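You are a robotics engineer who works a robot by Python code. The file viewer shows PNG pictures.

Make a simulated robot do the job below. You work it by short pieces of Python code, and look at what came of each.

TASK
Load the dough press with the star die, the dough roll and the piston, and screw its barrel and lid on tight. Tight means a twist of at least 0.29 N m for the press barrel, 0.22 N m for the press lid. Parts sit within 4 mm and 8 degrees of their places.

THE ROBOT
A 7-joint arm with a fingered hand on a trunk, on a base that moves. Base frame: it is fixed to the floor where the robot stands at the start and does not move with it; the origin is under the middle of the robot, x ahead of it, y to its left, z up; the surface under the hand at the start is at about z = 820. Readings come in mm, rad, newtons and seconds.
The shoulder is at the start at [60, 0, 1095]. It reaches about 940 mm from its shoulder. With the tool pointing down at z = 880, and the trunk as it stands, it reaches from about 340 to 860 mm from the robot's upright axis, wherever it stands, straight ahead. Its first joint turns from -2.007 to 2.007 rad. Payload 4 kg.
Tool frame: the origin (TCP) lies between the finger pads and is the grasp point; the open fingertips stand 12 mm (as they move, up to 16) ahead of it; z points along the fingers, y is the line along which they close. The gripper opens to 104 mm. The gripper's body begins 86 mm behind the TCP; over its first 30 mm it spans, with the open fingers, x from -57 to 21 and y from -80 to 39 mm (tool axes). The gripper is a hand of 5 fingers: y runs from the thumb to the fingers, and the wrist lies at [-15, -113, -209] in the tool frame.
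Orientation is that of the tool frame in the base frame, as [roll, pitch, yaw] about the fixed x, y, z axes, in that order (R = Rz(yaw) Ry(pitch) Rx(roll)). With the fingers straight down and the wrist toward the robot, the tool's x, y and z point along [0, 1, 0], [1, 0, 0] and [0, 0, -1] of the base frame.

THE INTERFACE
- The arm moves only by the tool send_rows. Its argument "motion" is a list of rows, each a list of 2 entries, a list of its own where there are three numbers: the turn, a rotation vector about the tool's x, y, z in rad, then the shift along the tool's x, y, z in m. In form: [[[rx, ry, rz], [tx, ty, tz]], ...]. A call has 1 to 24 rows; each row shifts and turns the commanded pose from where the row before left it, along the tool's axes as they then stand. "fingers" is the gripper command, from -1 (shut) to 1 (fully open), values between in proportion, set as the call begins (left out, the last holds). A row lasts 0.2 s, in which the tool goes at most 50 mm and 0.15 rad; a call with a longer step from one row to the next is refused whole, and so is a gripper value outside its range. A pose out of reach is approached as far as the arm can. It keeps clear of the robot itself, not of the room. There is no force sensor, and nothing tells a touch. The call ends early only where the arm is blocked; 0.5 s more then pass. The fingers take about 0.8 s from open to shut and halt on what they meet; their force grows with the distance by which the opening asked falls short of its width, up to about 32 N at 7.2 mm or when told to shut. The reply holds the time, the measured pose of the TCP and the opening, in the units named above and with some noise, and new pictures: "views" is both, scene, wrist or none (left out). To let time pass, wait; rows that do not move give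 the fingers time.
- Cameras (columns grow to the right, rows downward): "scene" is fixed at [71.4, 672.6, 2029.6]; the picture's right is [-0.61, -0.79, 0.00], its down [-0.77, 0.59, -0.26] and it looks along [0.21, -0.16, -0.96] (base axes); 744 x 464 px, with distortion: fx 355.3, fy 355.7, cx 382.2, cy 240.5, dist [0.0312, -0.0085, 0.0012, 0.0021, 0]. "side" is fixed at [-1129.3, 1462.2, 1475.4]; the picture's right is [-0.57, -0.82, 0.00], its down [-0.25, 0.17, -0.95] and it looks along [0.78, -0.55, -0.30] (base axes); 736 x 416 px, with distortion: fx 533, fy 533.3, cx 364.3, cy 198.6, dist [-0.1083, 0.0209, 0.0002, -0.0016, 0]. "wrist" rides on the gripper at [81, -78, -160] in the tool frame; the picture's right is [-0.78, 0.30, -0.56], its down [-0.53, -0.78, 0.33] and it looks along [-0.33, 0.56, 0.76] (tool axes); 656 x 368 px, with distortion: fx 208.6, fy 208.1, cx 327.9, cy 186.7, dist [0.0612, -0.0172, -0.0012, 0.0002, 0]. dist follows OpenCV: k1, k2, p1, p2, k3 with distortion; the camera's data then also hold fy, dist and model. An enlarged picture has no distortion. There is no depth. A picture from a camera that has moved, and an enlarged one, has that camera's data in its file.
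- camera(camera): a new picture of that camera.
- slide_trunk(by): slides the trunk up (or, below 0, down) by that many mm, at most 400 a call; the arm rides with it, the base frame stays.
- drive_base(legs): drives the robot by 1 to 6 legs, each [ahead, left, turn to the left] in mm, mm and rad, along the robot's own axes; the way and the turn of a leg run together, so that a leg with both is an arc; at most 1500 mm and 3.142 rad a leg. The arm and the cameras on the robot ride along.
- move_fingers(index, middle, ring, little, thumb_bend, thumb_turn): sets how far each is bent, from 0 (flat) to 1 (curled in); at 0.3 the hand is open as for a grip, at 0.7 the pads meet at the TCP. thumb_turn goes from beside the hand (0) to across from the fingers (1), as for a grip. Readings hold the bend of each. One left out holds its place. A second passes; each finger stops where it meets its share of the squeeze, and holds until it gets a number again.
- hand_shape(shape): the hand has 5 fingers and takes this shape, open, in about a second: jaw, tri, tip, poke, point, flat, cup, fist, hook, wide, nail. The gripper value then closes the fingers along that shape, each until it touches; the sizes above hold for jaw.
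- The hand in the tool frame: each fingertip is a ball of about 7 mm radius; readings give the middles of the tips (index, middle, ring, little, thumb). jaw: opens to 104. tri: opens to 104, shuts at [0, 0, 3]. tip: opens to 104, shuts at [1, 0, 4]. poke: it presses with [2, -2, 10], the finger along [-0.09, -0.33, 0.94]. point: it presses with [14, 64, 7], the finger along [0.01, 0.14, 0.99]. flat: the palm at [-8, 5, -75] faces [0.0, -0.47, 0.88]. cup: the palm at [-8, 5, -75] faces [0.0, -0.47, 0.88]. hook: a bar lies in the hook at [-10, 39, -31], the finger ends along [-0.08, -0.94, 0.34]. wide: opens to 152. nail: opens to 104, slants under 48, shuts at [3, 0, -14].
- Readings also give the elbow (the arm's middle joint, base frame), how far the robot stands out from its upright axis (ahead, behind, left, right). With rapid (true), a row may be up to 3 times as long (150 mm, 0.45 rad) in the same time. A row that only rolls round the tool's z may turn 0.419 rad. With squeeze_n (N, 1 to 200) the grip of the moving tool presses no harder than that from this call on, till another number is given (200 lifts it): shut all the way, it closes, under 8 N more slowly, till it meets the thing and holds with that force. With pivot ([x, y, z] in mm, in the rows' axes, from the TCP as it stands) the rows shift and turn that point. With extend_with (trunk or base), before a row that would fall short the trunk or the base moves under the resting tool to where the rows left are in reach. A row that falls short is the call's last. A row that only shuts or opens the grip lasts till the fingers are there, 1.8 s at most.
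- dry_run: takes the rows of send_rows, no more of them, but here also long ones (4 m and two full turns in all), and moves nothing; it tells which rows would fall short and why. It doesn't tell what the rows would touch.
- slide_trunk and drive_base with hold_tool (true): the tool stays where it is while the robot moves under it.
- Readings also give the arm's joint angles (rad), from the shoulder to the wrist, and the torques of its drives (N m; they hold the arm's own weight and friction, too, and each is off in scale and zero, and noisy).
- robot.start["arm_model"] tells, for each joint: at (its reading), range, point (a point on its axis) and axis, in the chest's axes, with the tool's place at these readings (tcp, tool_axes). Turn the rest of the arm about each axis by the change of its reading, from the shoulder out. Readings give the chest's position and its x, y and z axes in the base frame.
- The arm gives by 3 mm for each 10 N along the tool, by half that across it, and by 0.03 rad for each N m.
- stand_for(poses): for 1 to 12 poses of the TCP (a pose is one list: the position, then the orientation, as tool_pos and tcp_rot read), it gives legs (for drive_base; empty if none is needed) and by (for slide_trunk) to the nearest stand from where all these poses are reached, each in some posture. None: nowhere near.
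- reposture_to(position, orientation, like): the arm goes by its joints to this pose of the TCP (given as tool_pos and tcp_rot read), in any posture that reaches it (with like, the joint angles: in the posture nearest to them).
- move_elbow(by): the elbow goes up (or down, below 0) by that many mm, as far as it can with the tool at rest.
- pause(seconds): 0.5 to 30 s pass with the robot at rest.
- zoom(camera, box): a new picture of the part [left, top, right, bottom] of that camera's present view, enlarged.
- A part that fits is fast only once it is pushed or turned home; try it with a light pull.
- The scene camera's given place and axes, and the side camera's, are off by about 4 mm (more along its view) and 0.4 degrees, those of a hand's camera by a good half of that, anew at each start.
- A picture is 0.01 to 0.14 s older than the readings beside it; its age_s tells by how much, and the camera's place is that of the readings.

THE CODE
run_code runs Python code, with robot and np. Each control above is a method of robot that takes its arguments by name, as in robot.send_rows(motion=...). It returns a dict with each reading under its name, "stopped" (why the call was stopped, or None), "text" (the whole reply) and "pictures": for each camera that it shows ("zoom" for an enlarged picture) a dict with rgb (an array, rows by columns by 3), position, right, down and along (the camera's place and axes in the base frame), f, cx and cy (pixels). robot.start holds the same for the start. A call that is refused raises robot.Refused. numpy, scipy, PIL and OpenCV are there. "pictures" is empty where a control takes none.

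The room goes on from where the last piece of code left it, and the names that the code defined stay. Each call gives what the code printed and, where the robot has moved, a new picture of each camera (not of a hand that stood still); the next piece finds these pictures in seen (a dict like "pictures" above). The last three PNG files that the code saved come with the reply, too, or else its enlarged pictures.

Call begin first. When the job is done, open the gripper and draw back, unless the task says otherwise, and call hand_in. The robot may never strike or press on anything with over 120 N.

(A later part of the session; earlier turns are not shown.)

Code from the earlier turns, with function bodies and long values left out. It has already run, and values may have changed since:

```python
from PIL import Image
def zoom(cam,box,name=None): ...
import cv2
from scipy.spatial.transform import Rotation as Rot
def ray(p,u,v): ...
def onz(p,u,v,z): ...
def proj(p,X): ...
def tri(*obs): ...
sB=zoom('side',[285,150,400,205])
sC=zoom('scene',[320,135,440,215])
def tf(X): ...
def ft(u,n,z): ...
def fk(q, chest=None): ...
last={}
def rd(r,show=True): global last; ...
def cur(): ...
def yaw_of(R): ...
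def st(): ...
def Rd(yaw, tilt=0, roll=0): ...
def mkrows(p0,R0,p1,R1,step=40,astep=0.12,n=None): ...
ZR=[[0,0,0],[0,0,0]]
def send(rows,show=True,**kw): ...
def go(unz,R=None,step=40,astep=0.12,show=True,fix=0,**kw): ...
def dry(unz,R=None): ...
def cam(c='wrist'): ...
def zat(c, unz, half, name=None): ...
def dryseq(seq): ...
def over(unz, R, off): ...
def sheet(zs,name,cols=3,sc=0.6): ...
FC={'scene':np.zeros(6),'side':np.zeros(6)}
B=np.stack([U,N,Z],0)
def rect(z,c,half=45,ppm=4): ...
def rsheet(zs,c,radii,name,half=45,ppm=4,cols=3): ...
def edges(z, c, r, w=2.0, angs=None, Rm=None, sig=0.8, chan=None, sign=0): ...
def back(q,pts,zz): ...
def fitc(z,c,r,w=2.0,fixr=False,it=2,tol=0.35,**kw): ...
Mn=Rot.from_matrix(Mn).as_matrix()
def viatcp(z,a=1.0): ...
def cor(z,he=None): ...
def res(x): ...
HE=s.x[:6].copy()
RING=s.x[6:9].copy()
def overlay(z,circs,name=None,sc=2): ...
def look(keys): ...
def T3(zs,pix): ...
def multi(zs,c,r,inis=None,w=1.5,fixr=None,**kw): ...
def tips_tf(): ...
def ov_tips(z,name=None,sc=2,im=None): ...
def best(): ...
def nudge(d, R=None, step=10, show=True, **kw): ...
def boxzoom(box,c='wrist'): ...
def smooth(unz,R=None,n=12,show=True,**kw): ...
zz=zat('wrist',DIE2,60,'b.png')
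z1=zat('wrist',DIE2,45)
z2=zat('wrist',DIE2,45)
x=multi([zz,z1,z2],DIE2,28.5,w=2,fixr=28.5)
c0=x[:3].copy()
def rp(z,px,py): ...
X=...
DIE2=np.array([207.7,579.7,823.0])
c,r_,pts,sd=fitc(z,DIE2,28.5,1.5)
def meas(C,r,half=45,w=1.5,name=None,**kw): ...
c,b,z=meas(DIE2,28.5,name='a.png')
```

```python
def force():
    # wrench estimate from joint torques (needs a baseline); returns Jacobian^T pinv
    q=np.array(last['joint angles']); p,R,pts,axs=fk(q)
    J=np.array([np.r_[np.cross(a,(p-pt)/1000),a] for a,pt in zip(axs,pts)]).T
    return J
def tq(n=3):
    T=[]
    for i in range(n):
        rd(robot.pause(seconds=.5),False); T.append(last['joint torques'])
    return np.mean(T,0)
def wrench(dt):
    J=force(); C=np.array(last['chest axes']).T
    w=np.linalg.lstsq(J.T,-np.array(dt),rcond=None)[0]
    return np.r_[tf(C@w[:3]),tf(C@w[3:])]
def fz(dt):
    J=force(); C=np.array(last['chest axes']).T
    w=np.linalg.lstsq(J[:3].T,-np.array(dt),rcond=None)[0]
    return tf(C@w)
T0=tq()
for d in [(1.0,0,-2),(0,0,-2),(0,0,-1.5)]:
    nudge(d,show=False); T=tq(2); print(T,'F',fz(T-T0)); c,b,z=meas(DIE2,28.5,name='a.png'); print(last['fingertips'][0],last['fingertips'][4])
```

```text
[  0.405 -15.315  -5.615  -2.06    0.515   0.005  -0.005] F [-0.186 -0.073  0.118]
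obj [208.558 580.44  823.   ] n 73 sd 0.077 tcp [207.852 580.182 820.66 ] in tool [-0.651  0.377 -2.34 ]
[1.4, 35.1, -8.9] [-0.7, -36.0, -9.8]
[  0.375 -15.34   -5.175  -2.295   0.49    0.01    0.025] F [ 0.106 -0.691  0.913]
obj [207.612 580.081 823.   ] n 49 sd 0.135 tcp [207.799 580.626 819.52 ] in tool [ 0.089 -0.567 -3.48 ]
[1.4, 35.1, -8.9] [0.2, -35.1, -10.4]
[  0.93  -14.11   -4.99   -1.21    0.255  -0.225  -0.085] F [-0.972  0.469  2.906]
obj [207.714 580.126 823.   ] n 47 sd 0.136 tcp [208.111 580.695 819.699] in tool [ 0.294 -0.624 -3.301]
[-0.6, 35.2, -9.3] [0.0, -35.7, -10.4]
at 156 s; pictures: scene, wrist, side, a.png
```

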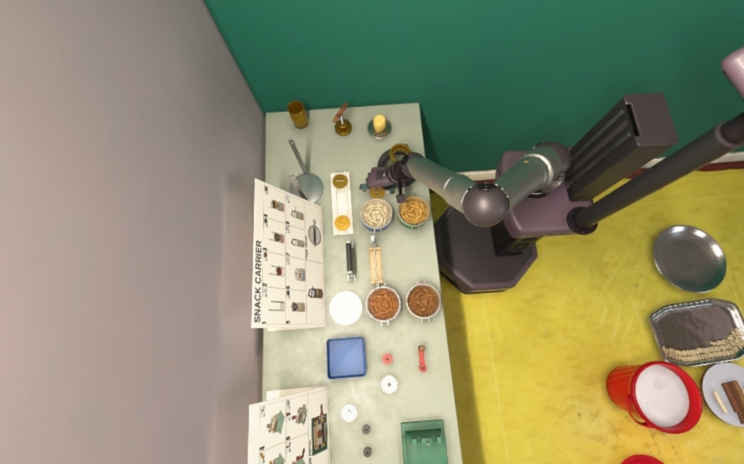

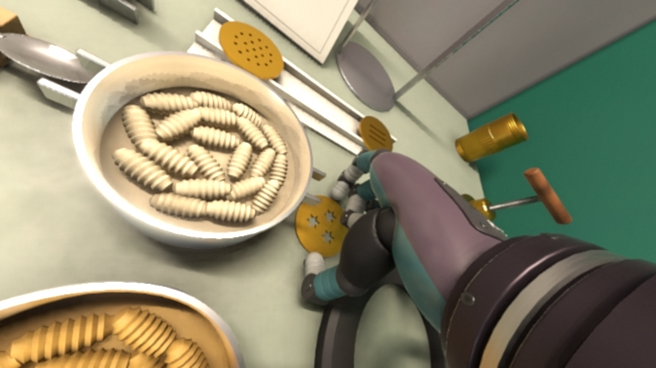

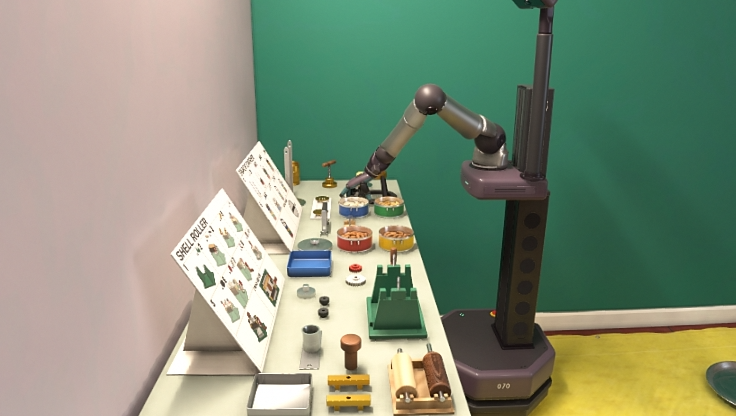

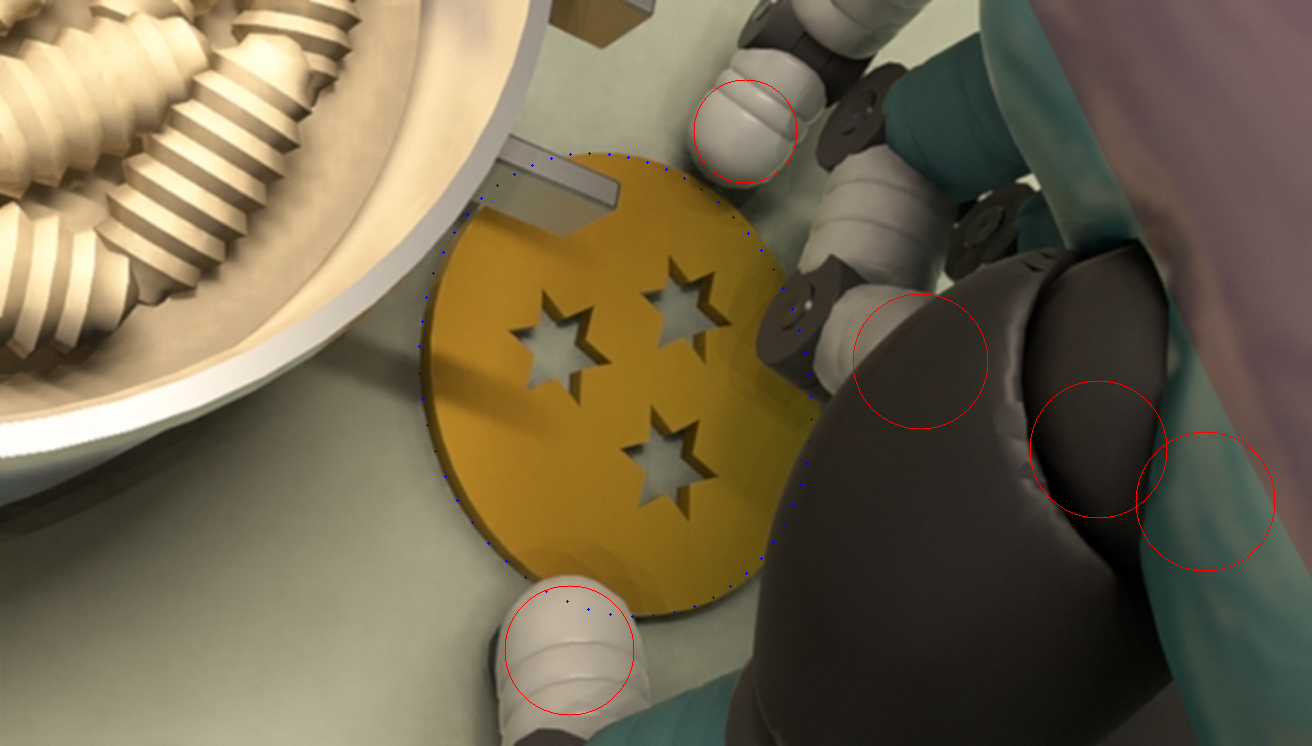

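```python
nudge((0,0,-2),show=False); T=tq(1); print('F',fz(T-T0))
r=send([ZR],fingers=-1,squeeze_n=6); T=tq(2); print('F',fz(T-T0),last['finger_gap'],last['fingertips'],best())
z=zat('wrist',DIE2,40,'a.png'); zs=zat('scene',DIE2,30); Image.fromarray(cv2.resize(zs['rgb'][150:320,230:500],None,fx=4,fy=4,interpolation=cv2.INTER_CUBIC)).save('b.png')
```

```text
F [-1.187 -0.375  7.412]
t 158.1 tcp(u,n,z) [208.551 581.896 816.4  ] yaw,tilt [-9.94  0.09] gap 51.0 stopped None
   q [-0.614, 1.093, -0.942, 1.974, 2.21, 0.639, -1.63] elbow [ -29.  341. 1258.] chest [ 148.   31. 1098.]
F [-0.023  0.623  2.906] 50.7 [[-0.2, 32.1, -12.4], [-8.3, -3.0, -55.2], [-24.6, -5.6, -62.6], [-36.6, -5.8, -68.1], [0.3, -31.4, -11.9]] [208.569 581.316 816.432]
at 159 s; pictures: scene, wrist, side, a.png, b.png
```

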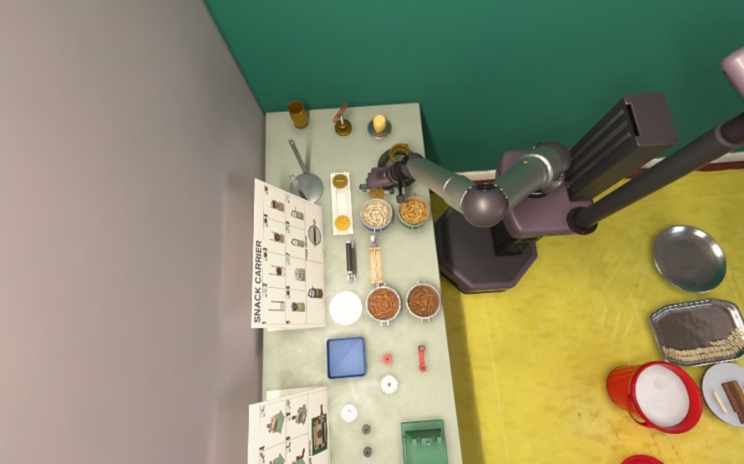

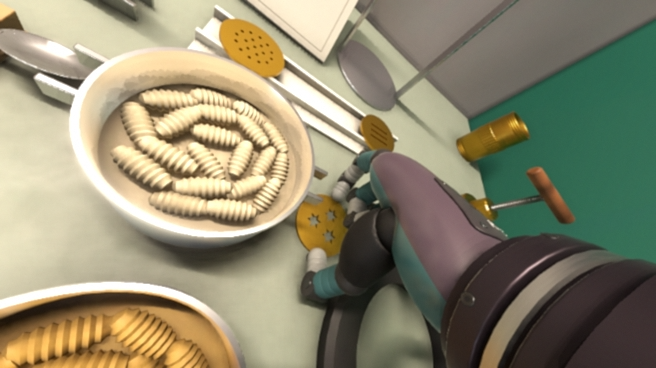

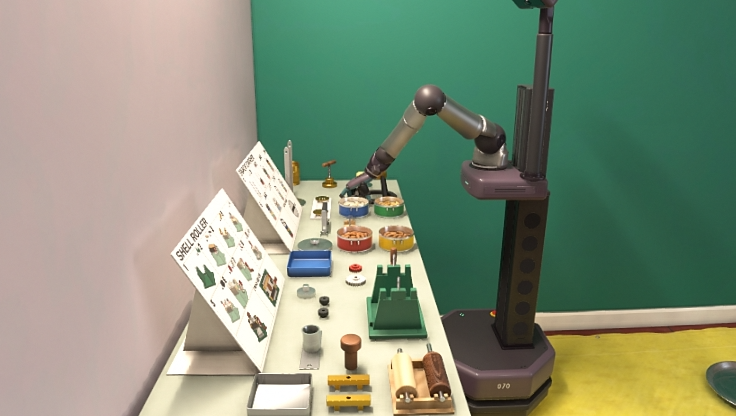

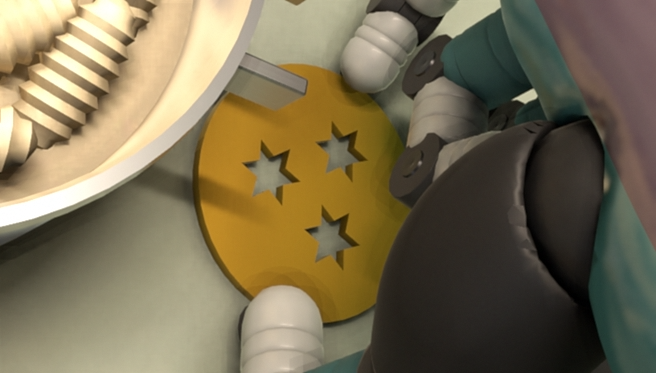

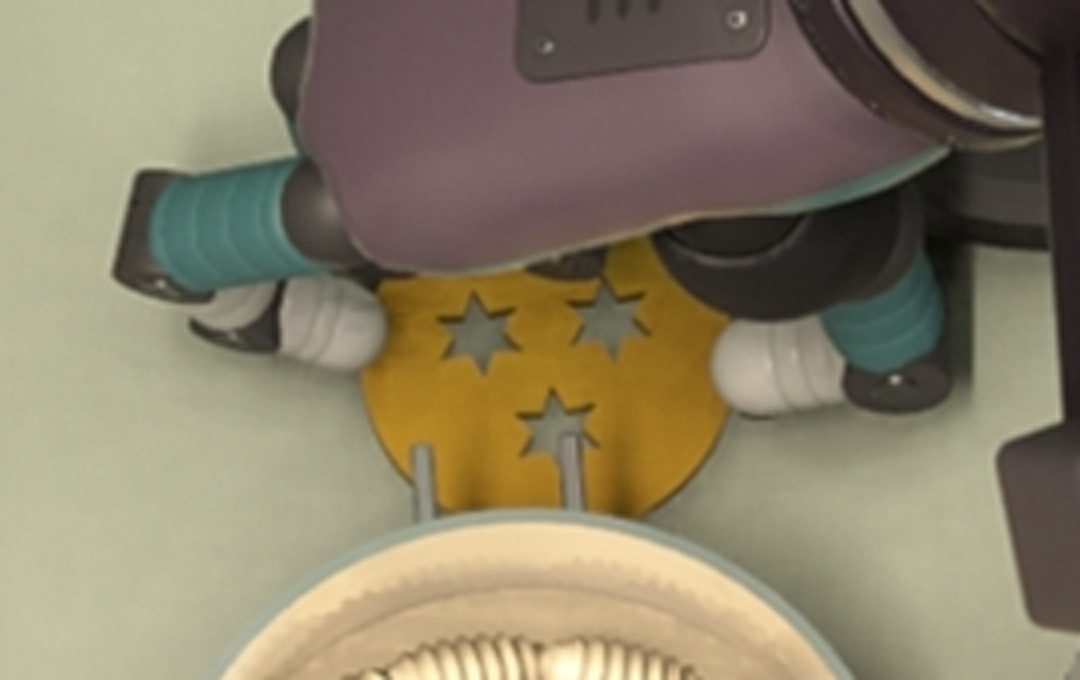

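```python
nudge((0,0,10),step=3); rd(robot.pause(seconds=1),True); print(last['fingertips'])
z=zat('wrist',DIE2+[0,0,8],40,'a.png'); zs=zat('scene',DIE2,30); Image.fromarray(cv2.resize(zs['rgb'][150:320,230:500],None,fx=4,fy=4,interpolation=cv2.INTER_CUBIC)).save('b.png')
```

```text
t 160.3 tcp(u,n,z) [209.431 580.2   825.5  ] yaw,tilt [-9.94  0.15] gap 51.6 stopped None
   q [-0.616, 1.066, -0.949, 1.979, 2.176, 0.63, -1.616] elbow [ -28.  338. 1262.] chest [ 148.   31. 1097.]
t 161.3 tcp(u,n,z) [209.292 580.229 825.6  ] yaw,tilt [-9.94  0.09] gap 51.6 stopped None
   q [-0.616, 1.066, -0.949, 1.979, 2.176, 0.63, -1.616] elbow [ -28.  338. 1262.] chest [ 148.   31. 1097.]
[[1.1, 30.8, -11.7], [-9.0, -3.6, -57.8], [-25.2, -5.6, -64.4], [-36.6, -6.4, -70.2], [0.9, -32.7, -12.1]]
at 161 s; pictures: scene, wrist, side, a.png, b.png
```

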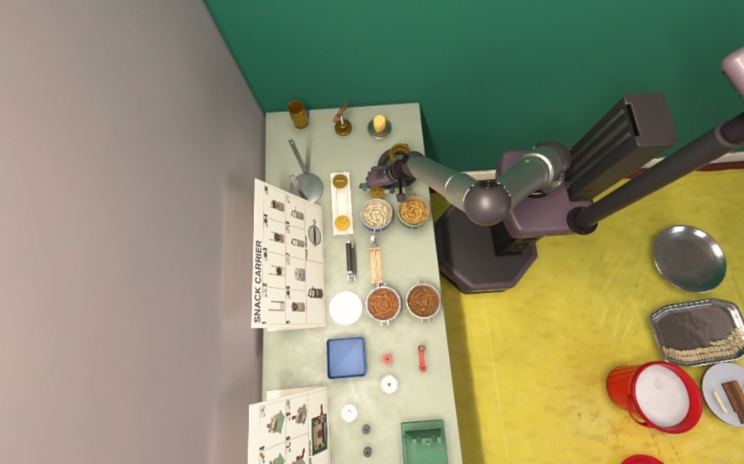

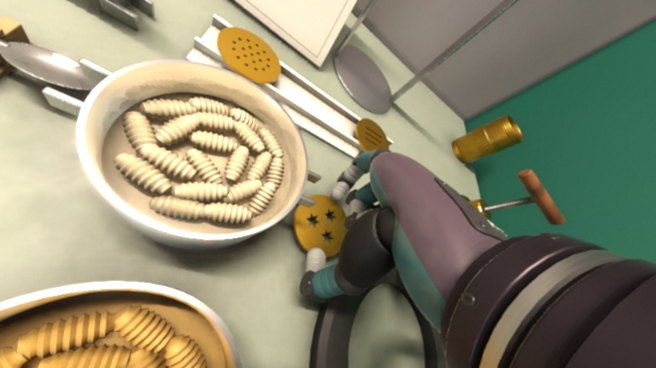

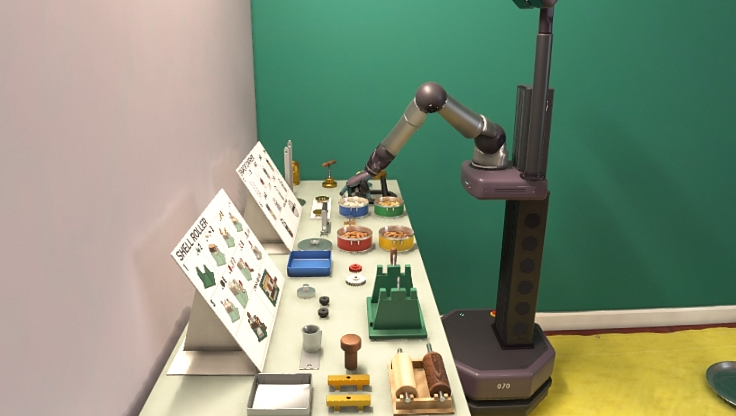

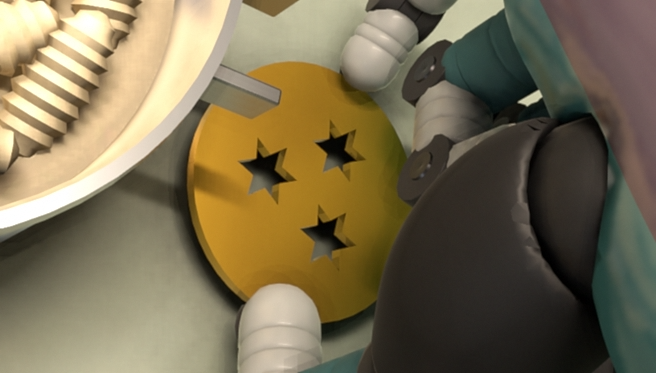

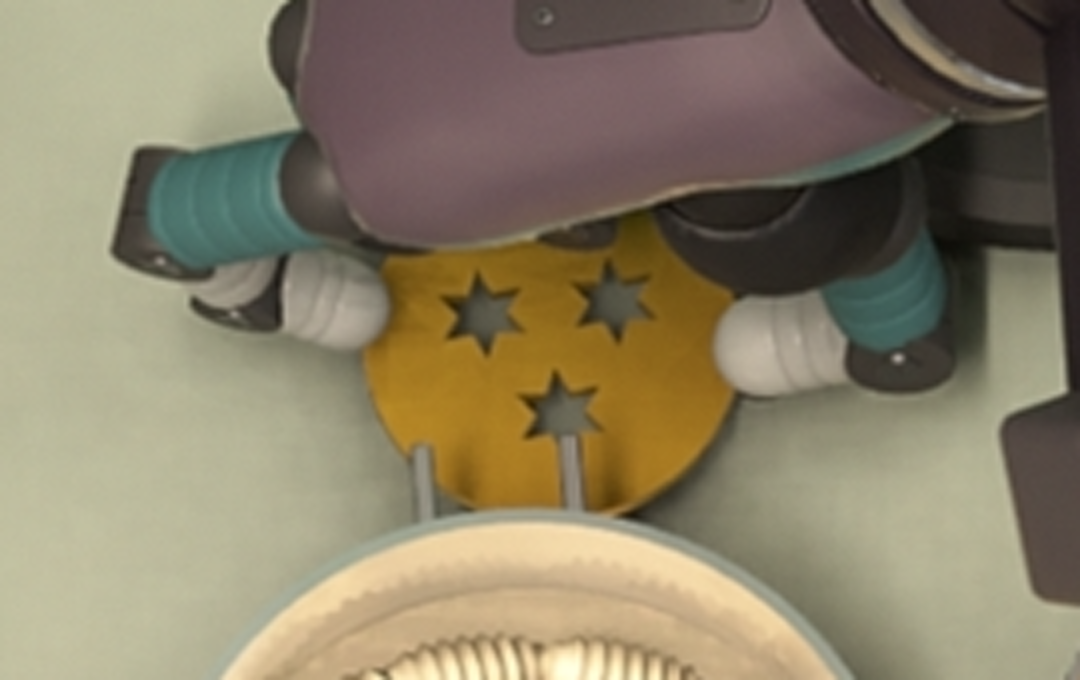

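```python
def crop(z,c,hw,hh,sc,name):
    u,v=proj(cor(z),np.array(c)@B)[0]; u=int(u);v=int(v)
    im=cv2.resize(z['rgb'][max(0,v-hh):v+hh,max(0,u-hw):u+hw],None,fx=sc,fy=sc,interpolation=cv2.INTER_CUBIC)
    if name: Image.fromarray(im).save(name)
    return im
smooth((235,625,836),n=6); smooth((330,660,836),Rd(0),n=10); rd(robot.pause(seconds=.5),True); print(last['fingertips'])
b=best(); zw1=zat('wrist',b,40,'a.png'); zd=zat('side',b,20); crop(zd,b,110,60,6,'b.png')
```

```text
t 163.0 tcp(u,n,z) [233.728 625.817 836.8  ] yaw,tilt [-9.94  0.09] gap 51.6 stopped None
   q [-0.501, 1.07, -0.927, 1.815, 2.002, 0.602, -1.482] elbow [   3.  359. 1263.] chest [ 148.   31. 1097.]
t 166.0 tcp(u,n,z) [329.917 660.516 836.1  ] yaw,tilt [-0.03  0.33] gap 51.6 stopped None
   q [-0.201, 1.175, -0.942, 1.548, 1.866, 0.84, -1.564] elbow [  86.  408. 1229.] chest [ 149.   31. 1097.]
t 166.5 tcp(u,n,z) [329.778 660.545 836.2  ] yaw,tilt [-0.03  0.33] gap 51.6 stopped None
   q [-0.201, 1.173, -0.942, 1.548, 1.864, 0.84, -1.564] elbow [  86.  408. 1229.] chest [ 149.   31. 1097.]
[[1.1, 30.8, -11.7], [-9.0, -3.6, -57.8], [-25.2, -5.6, -64.4], [-36.6, -6.4, -70.2], [0.9, -32.7, -12.1]]
at 166 s; pictures: scene, wrist, side, a.png, b.png
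```

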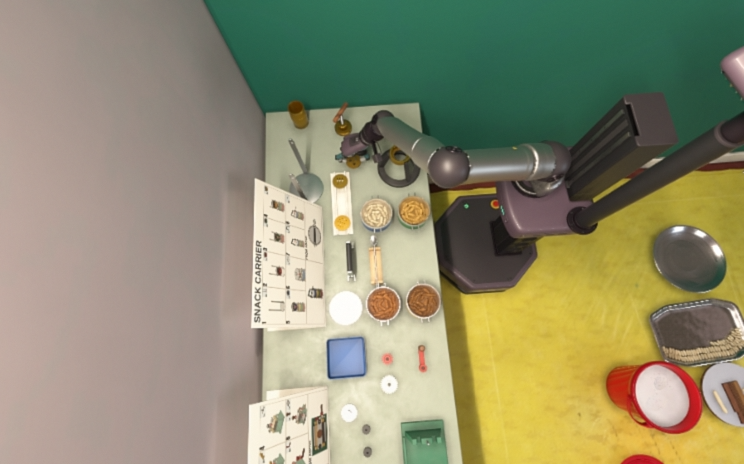

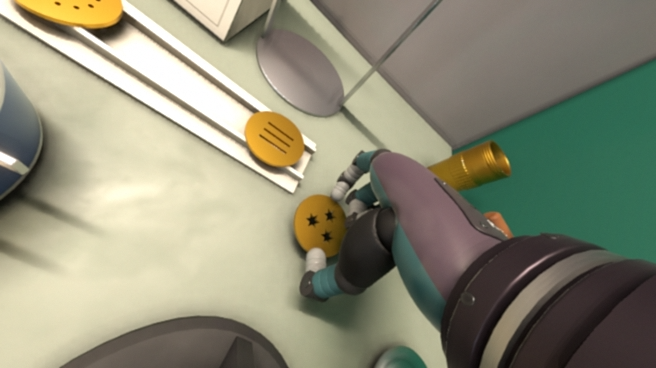

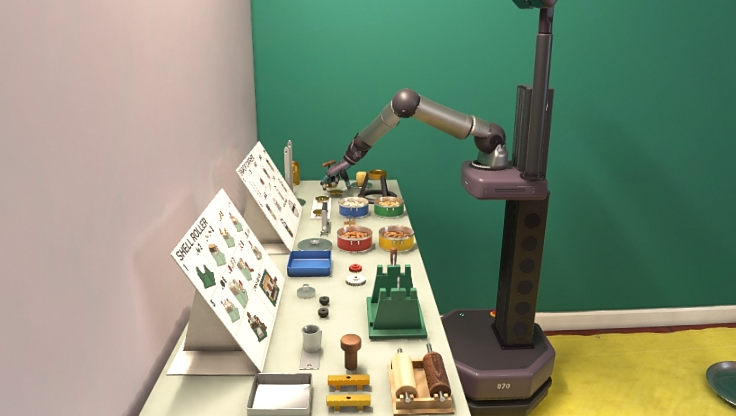

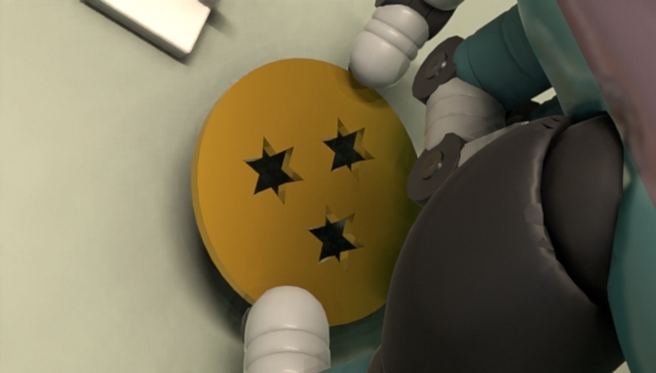

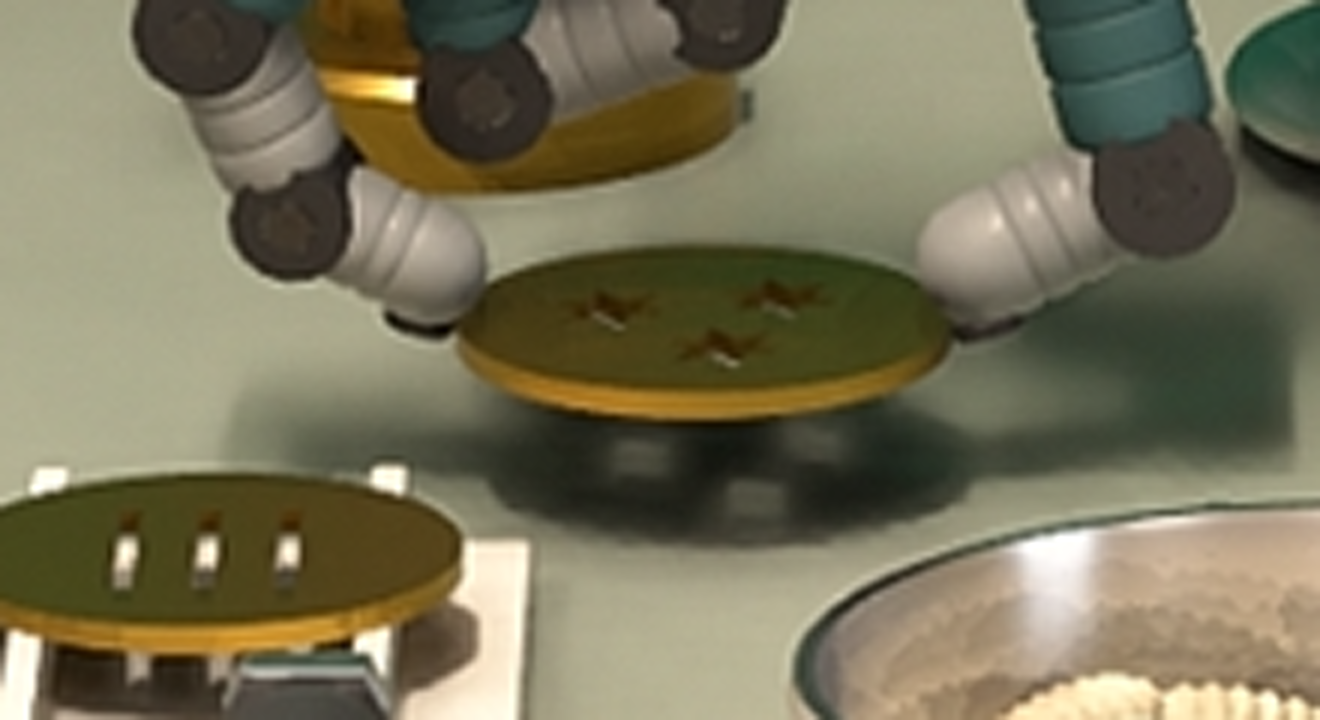

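```python
bx=[265,190,380,260]
def starpos(z):
    # die top-edge fit in the tool frame via tool-fixed camera
    q=dict(z); M=Rot.from_rotvec(HE[3:]).as_matrix()@Mn
    return q
za=boxzoom(bx); t0=last['time_s']
smooth((370,640,840),n=4,show=False); smooth((300,640,836),n=5,show=False); smooth((330,660,836),n=4,show=False); rd(robot.pause(seconds=.5),True)
zb=boxzoom(bx)
def shift(za,zb,box):
    x0,y0,x1,y1=box; A=cv2.cvtColor(za['rgb'],cv2.COLOR_RGB2GRAY).astype(np.float32); Bm=cv2.cvtColor(zb['rgb'],cv2.COLOR_RGB2GRAY).astype(np.float32)
    W=np.array([[1,0,x0],[0,1,y0]],np.float32)
    cc,W=cv2.findTransformECC(A[y0:y1,x0:x1],Bm,W,cv2.MOTION_TRANSLATION,(3,100,1e-5),None,3)
    return W[:,2]-[x0,y0],cc
sheet([za,zb],'a.png',2,1)
zd=zat('side',best(),20); crop(zd,best(),110,60,6,'b.png')
print(last['time_s']-t0,za['f'])
for box in [(240,120,320,190),(320,110,390,170),(310,190,380,260),(250,270,340,340),(350,20,430,80)]:
    try: print(box,shift(za,zb,box))
    except Exception as e: print(box,'fail')
```

```text
t 172.2 tcp(u,n,z) [329.721 660.268 835.5  ] yaw,tilt [-0.03  0.33] gap 51.6 stopped None
   q [-0.199, 1.171, -0.941, 1.55, 1.862, 0.84, -1.566] elbow [  85.  406. 1232.] chest [ 149.   30. 1097.]
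5.699999999999989 1116.6
(240, 120, 320, 190) (array([-0.325,  0.005]), 0.9994626411588005)
(320, 110, 390, 170) (array([-0.189, -0.122]), 0.9993865536889113)
(310, 190, 380, 260) (array([-0.054, -0.094]), 0.9991718472993667)
(250, 270, 340, 340) (array([-0.025, -0.02 ]), 0.99977298915823)
(350, 20, 430, 80) (array([-0.101,  0.006]), 0.9997152119323172)
at 172 s; pictures: scene, wrist, side, a.png, b.png
```

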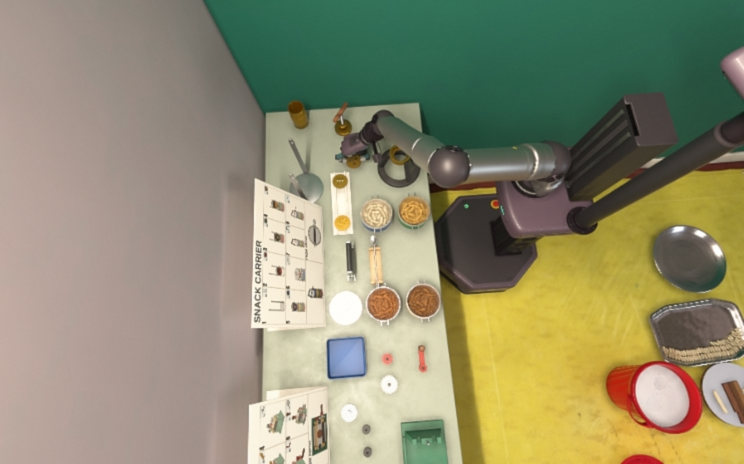

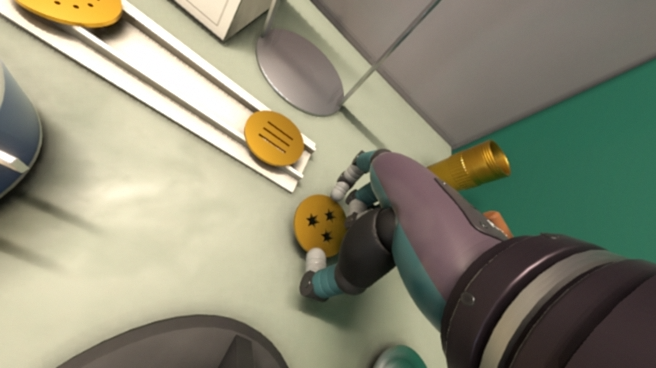

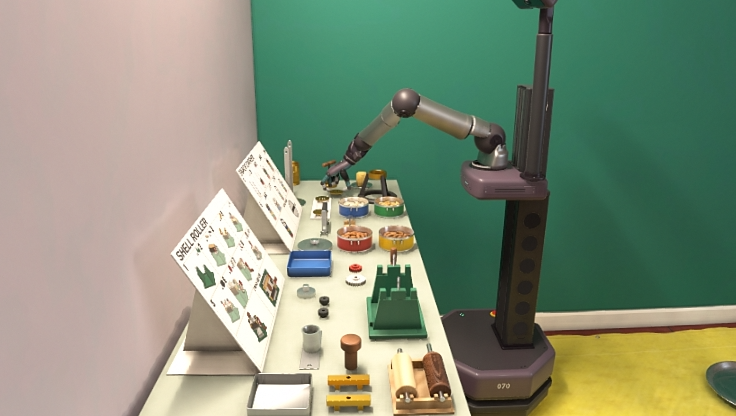

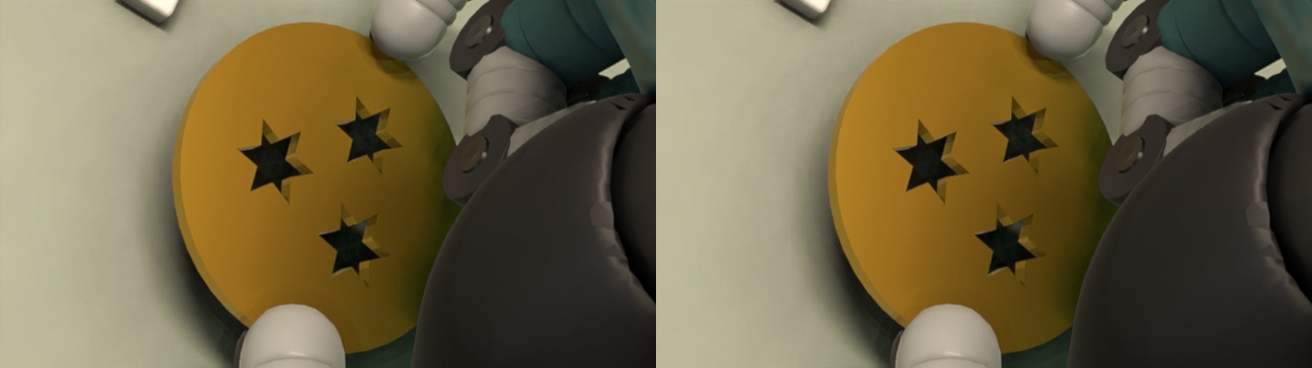

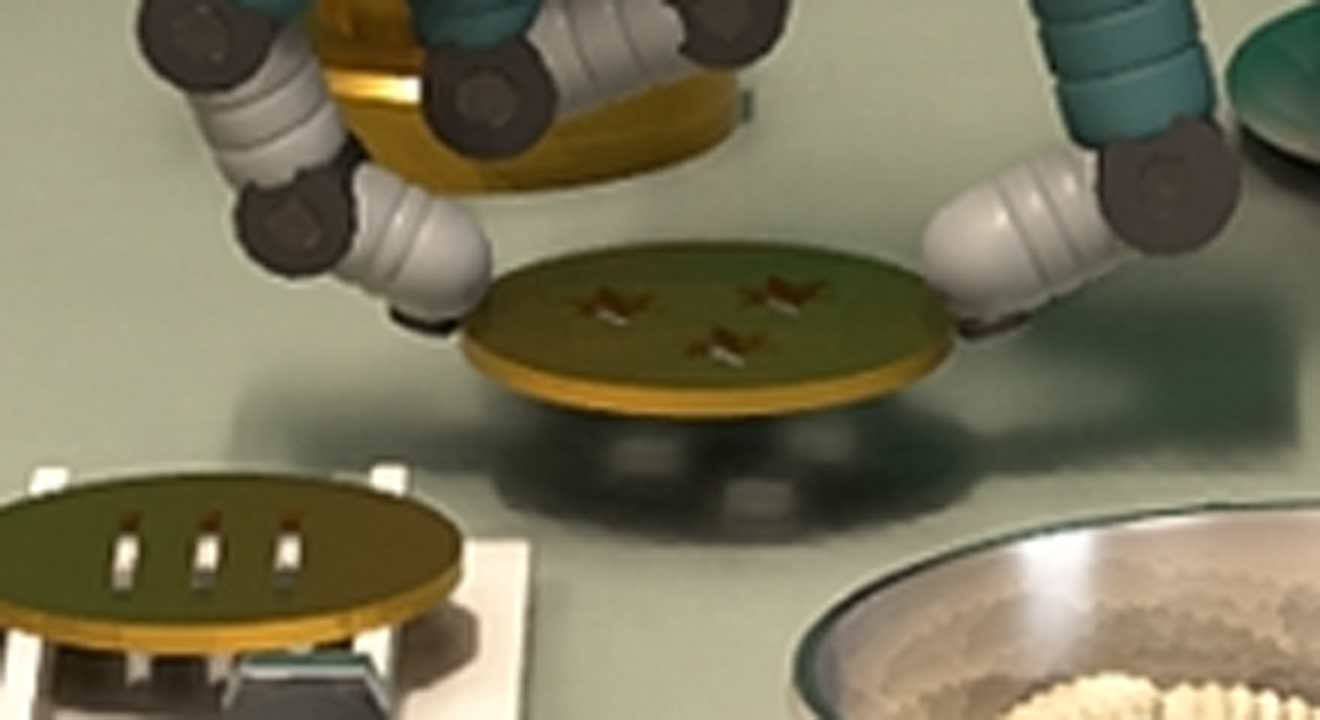

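```python
smooth((325,630,940),Rd(0),n=8,show=False); smooth((301.5,494.3,938),Rd(0),n=10); rd(robot.pause(seconds=.5),True)
b=best(); print(b)
zw=zat('wrist',(301,494,935),45,'a.png'); zd=zat('side',(301,494,935),20); crop(zd,(301,492,935),100,55,6,'b.png'); zs=zat('scene',(301,494,935),20); crop(zs,(293,494,935),130,100,4,'c.png')
```

```text
t 177.6 tcp(u,n,z) [303.086 493.431 935.   ] yaw,tilt [0.09 0.27] gap 51.6 stopped None
   q [-0.445, 0.747, -1.201, 2.131, 1.728, 0.915, -1.808] elbow [  47.  307. 1353.] chest [ 149.   29. 1098.]
t 178.1 tcp(u,n,z) [303.114 493.57  935.   ] yaw,tilt [0.09 0.27] gap 51.6 stopped None
   q [-0.445, 0.747, -1.201, 2.131, 1.728, 0.915, -1.81] elbow [  47.  307. 1353.] chest [ 149.   29. 1098.]
[302.948 493.849 934.846]
at 178 s; pictures: scene, wrist, side, a.png, b.png, c.png
```

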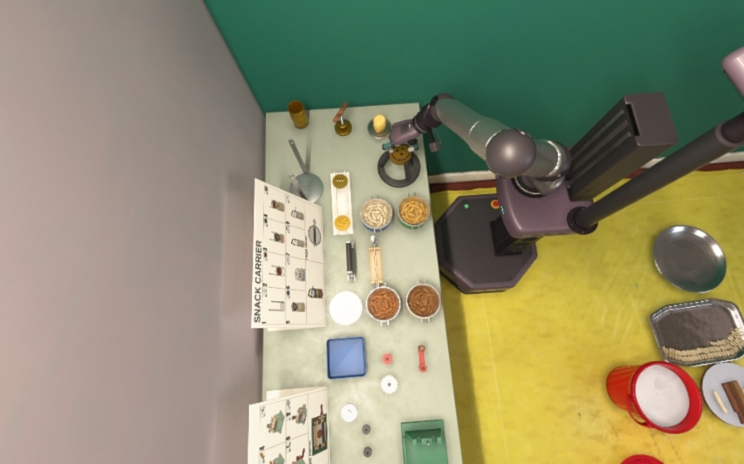

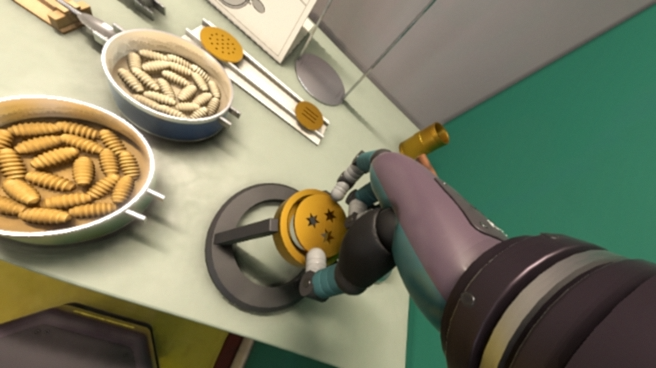

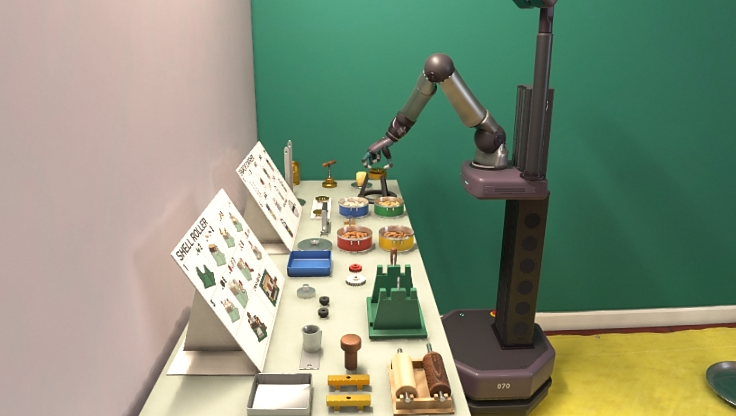

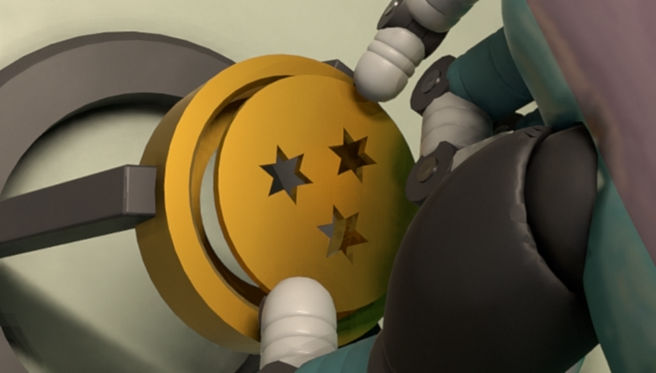

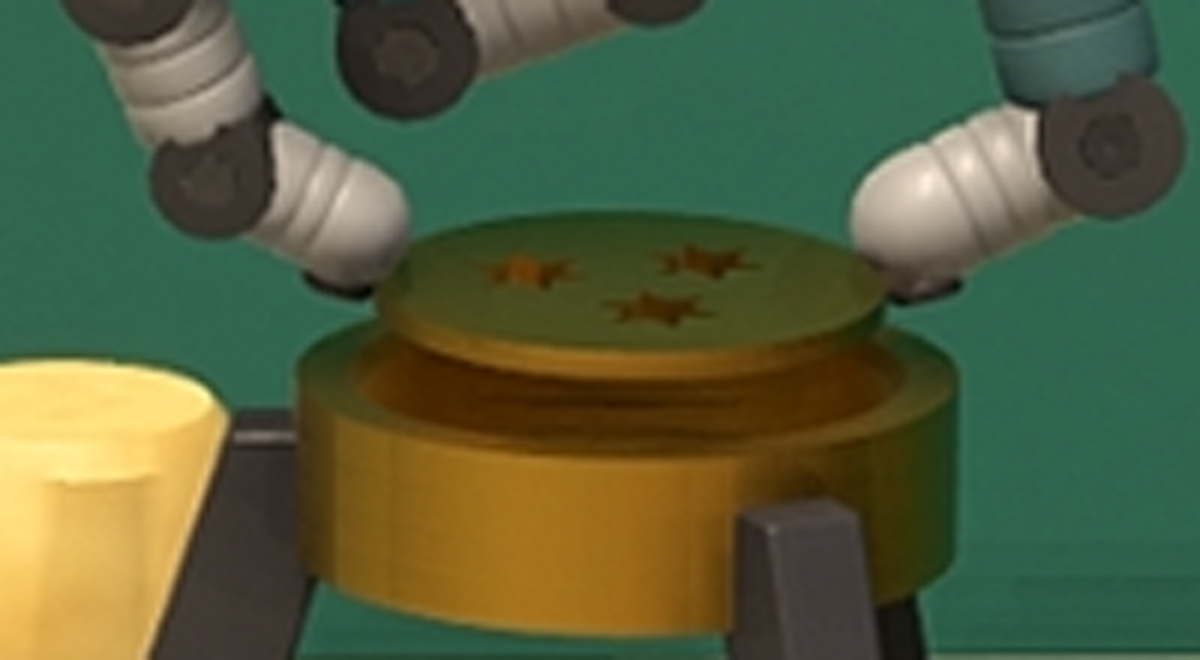

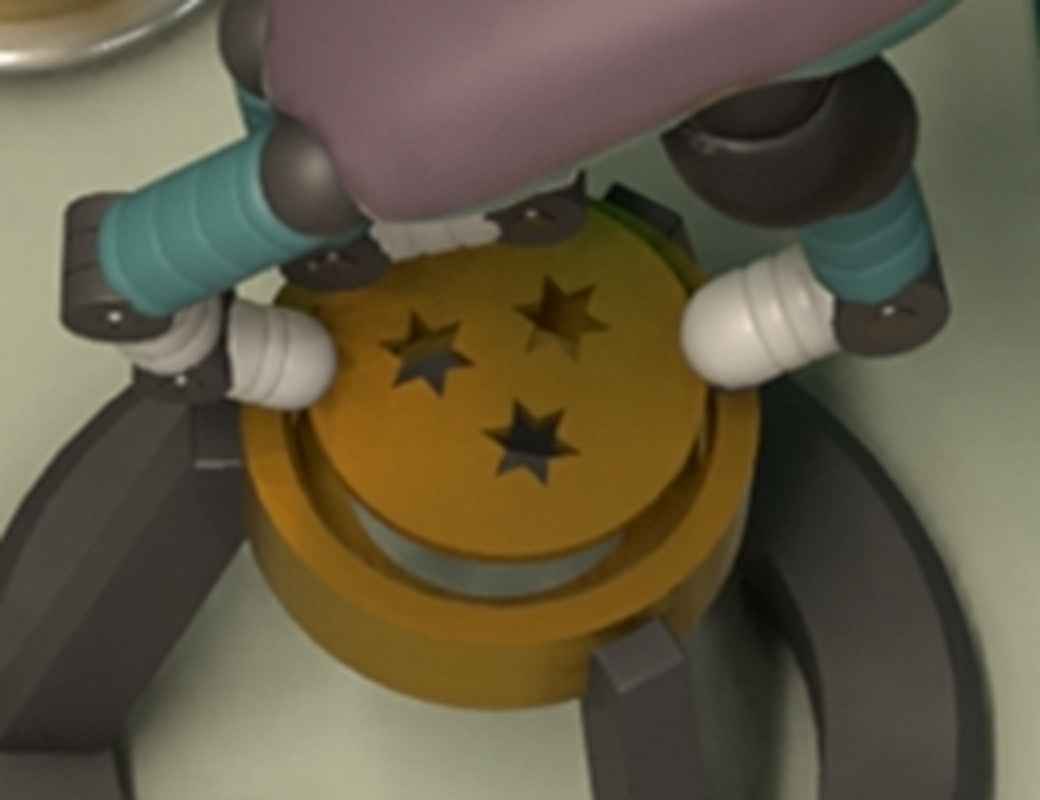

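```python
def relfit(z,cd,name=None,wr=2.0):
    cr,rr,p1,s1=fitc(z,RING,37.05,wr,fixr=True)
    d,rr,p2,s2=fitc(z,cd+np.r_[cr[:2]-RING[:2],0],28.5,1.5,fixr=True)
    print(z['cam'],'ring',cr,len(p1),'die',d,len(p2),'diff',d-cr)
    return overlay(z,[(cr,37.05),(d,28.5)],name),d-cr
# rough rotation-only calibration of the fixed cameras at the ring
def calfix(z,Xtrue,uv):
    q=cor(z); o,d=ray(q,*uv); t=Xtrue@B-o; t/=np.linalg.norm(t)
    dr=Rot.from_rotvec(np.cross(d,t)); FC[z['cam']][3:]=(dr*Rot.from_rotvec(FC[z['cam']][3:])).as_rotvec()
sC['cam']='scene'; sB['cam']='side'
calfix(sC,RING,(489,104)); c_,r_,p_,s_=fitc(sC,RING,37.05,1.5); print(c_,r_,len(p_),s_); calfix(sC,RING,proj(cor(sC),c_@B)[0])
u,v=proj(cor(zd),np.array([301,492,935])@B)[0]; calfix(zd,RING,(int(u)-100+629.5/6-.5,int(v)-55+384/6-.5))
print(FC)
nudge((-1.0,0,-6),step=3); rd(robot.pause(seconds=.5),False); b=best(); print(b)
zw=zat('wrist',(301,494,930),45); zd=zat('side',(301,494,935),20); crop(zd,(301,494,930),100,55,6,'b.png'); zs=zat('scene',(301,494,935),20)
cd=np.array([301.5,493.6,935.5]); relfit(zw,cd,'a.png'); im,_=relfit(zs,cd); Image.fromarray(im[300:700,450:1050]).save('c.png')
```

```text
[302.004 493.628 929.581] 37.10618486541315 113 0.07911494281239194
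{'scene': array([ 0.   ,  0.   ,  0.   , -0.004, -0.003, -0.001]), 'side': array([ 0.   ,  0.   ,  0.   ,  0.   , -0.001,  0.002])}
t 179.0 tcp(u,n,z) [302.059 493.353 929.4  ] yaw,tilt [0.09 0.25] gap 51.6 stopped None
   q [-0.436, 0.757, -1.185, 2.136, 1.751, 0.915, -1.827] elbow [  51.  310. 1350.] chest [ 149.   29. 1098.]
[301.616 493.689 929.066]
wrist ring [301.059 493.713 929.581] 71 die [300.063 492.595 935.5  ] 67 diff [-0.996 -1.118  5.919]
scene ring [301.34  493.647 929.581] 55 die [299.941 493.408 935.5  ] 68 diff [-1.399 -0.239  5.919]
at 180 s; pictures: scene, wrist, side, b.png, a.png, c.png
```

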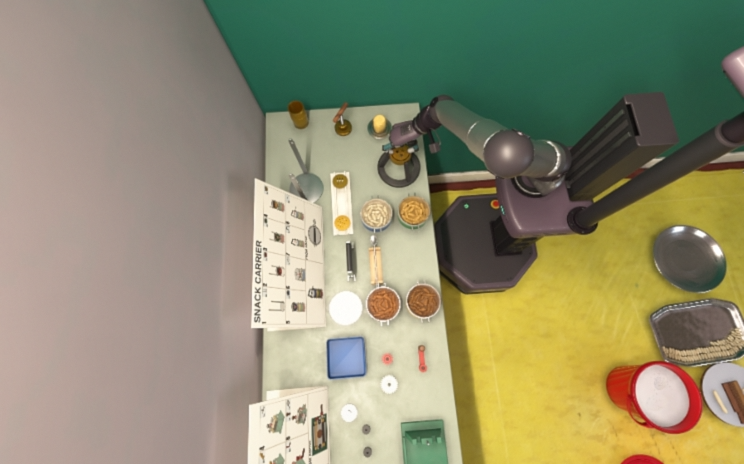

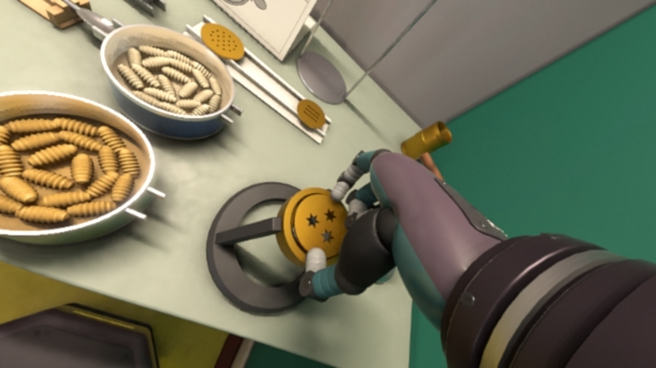

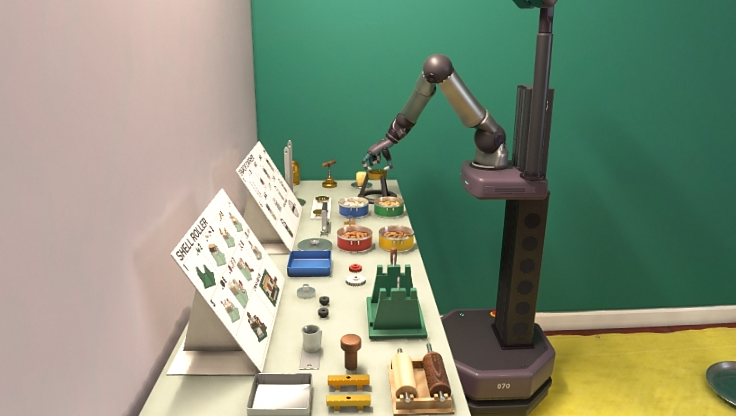

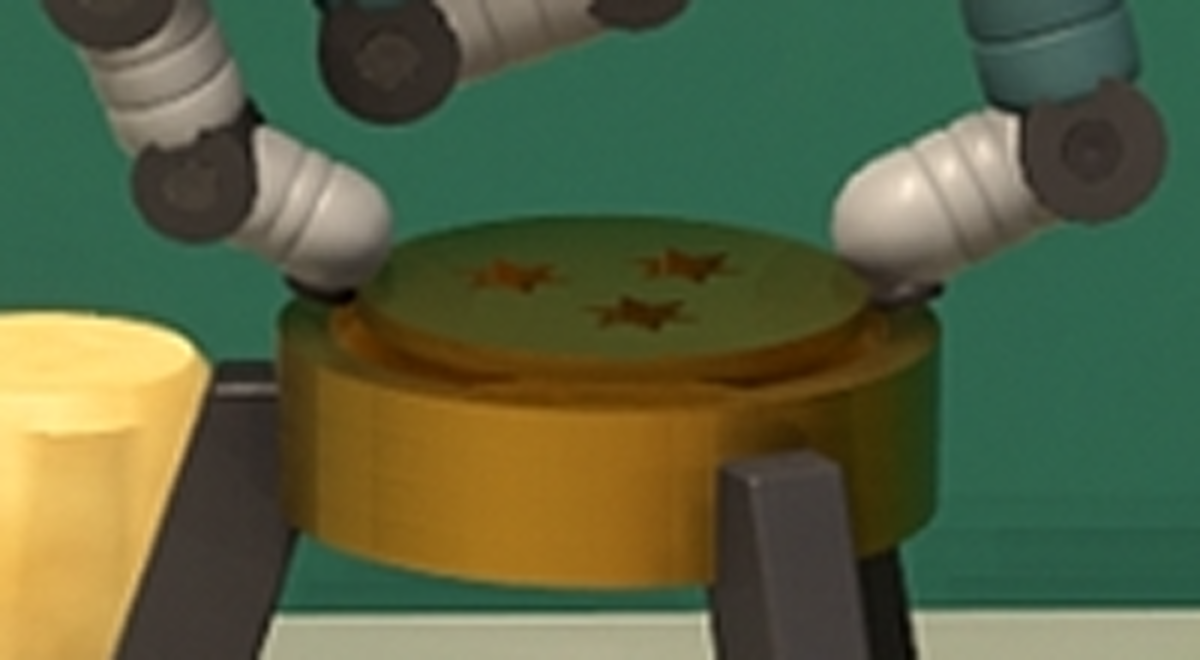

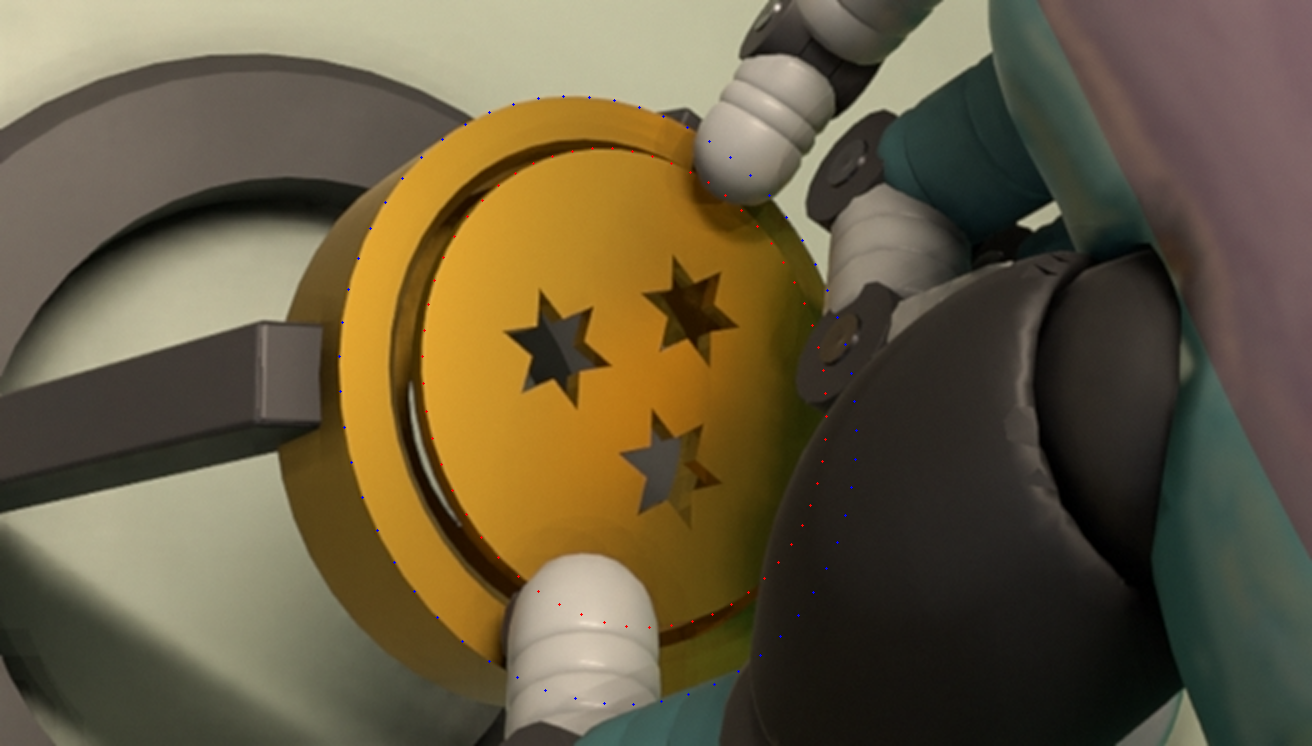

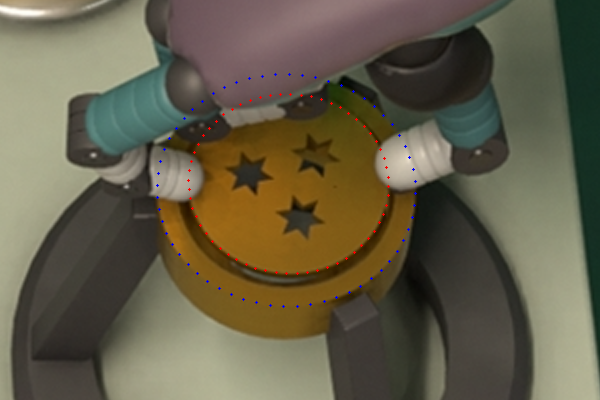

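```python
nudge((0.4,0.2,-0.3),show=False); rd(robot.pause(seconds=.5),False)
send([ZR,ZR],fingers=0.07,squeeze_n=200); print(last['fingertips'])
nudge((0,0,40),step=15); rd(robot.pause(seconds=.5),False)
zw=zat('wrist',(301,494,925),45,'a.png');  zs=zat('scene',(301,494,935),20); crop(zs,(296,494,925),130,100,4,'c.png')
```

```text
t 181.6 tcp(u,n,z) [301.755 493.632 929.7  ] yaw,tilt [0.09 0.19] gap 55.0 stopped None
   q [-0.436, 0.757, -1.185, 2.136, 1.751, 0.915, -1.827] elbow [  47.  309. 1350.] chest [ 149.   29. 1098.]
[[-0.9, 34.7, -8.9], [-9.5, -4.2, -51.1], [-24.9, -6.4, -59.3], [-36.7, -7.6, -64.6], [0.3, -34.7, -9.2]]
t 182.7 tcp(u,n,z) [301.926 494.463 969.7  ] yaw,tilt [0.09 0.19] gap 55.0 stopped None
   q [-0.517, 0.672, -1.292, 2.112, 1.593, 0.909, -1.7] elbow [  42.  280. 1371.] chest [ 149.   29. 1098.]
at 183 s; pictures: scene, wrist, side, a.png, c.png
```

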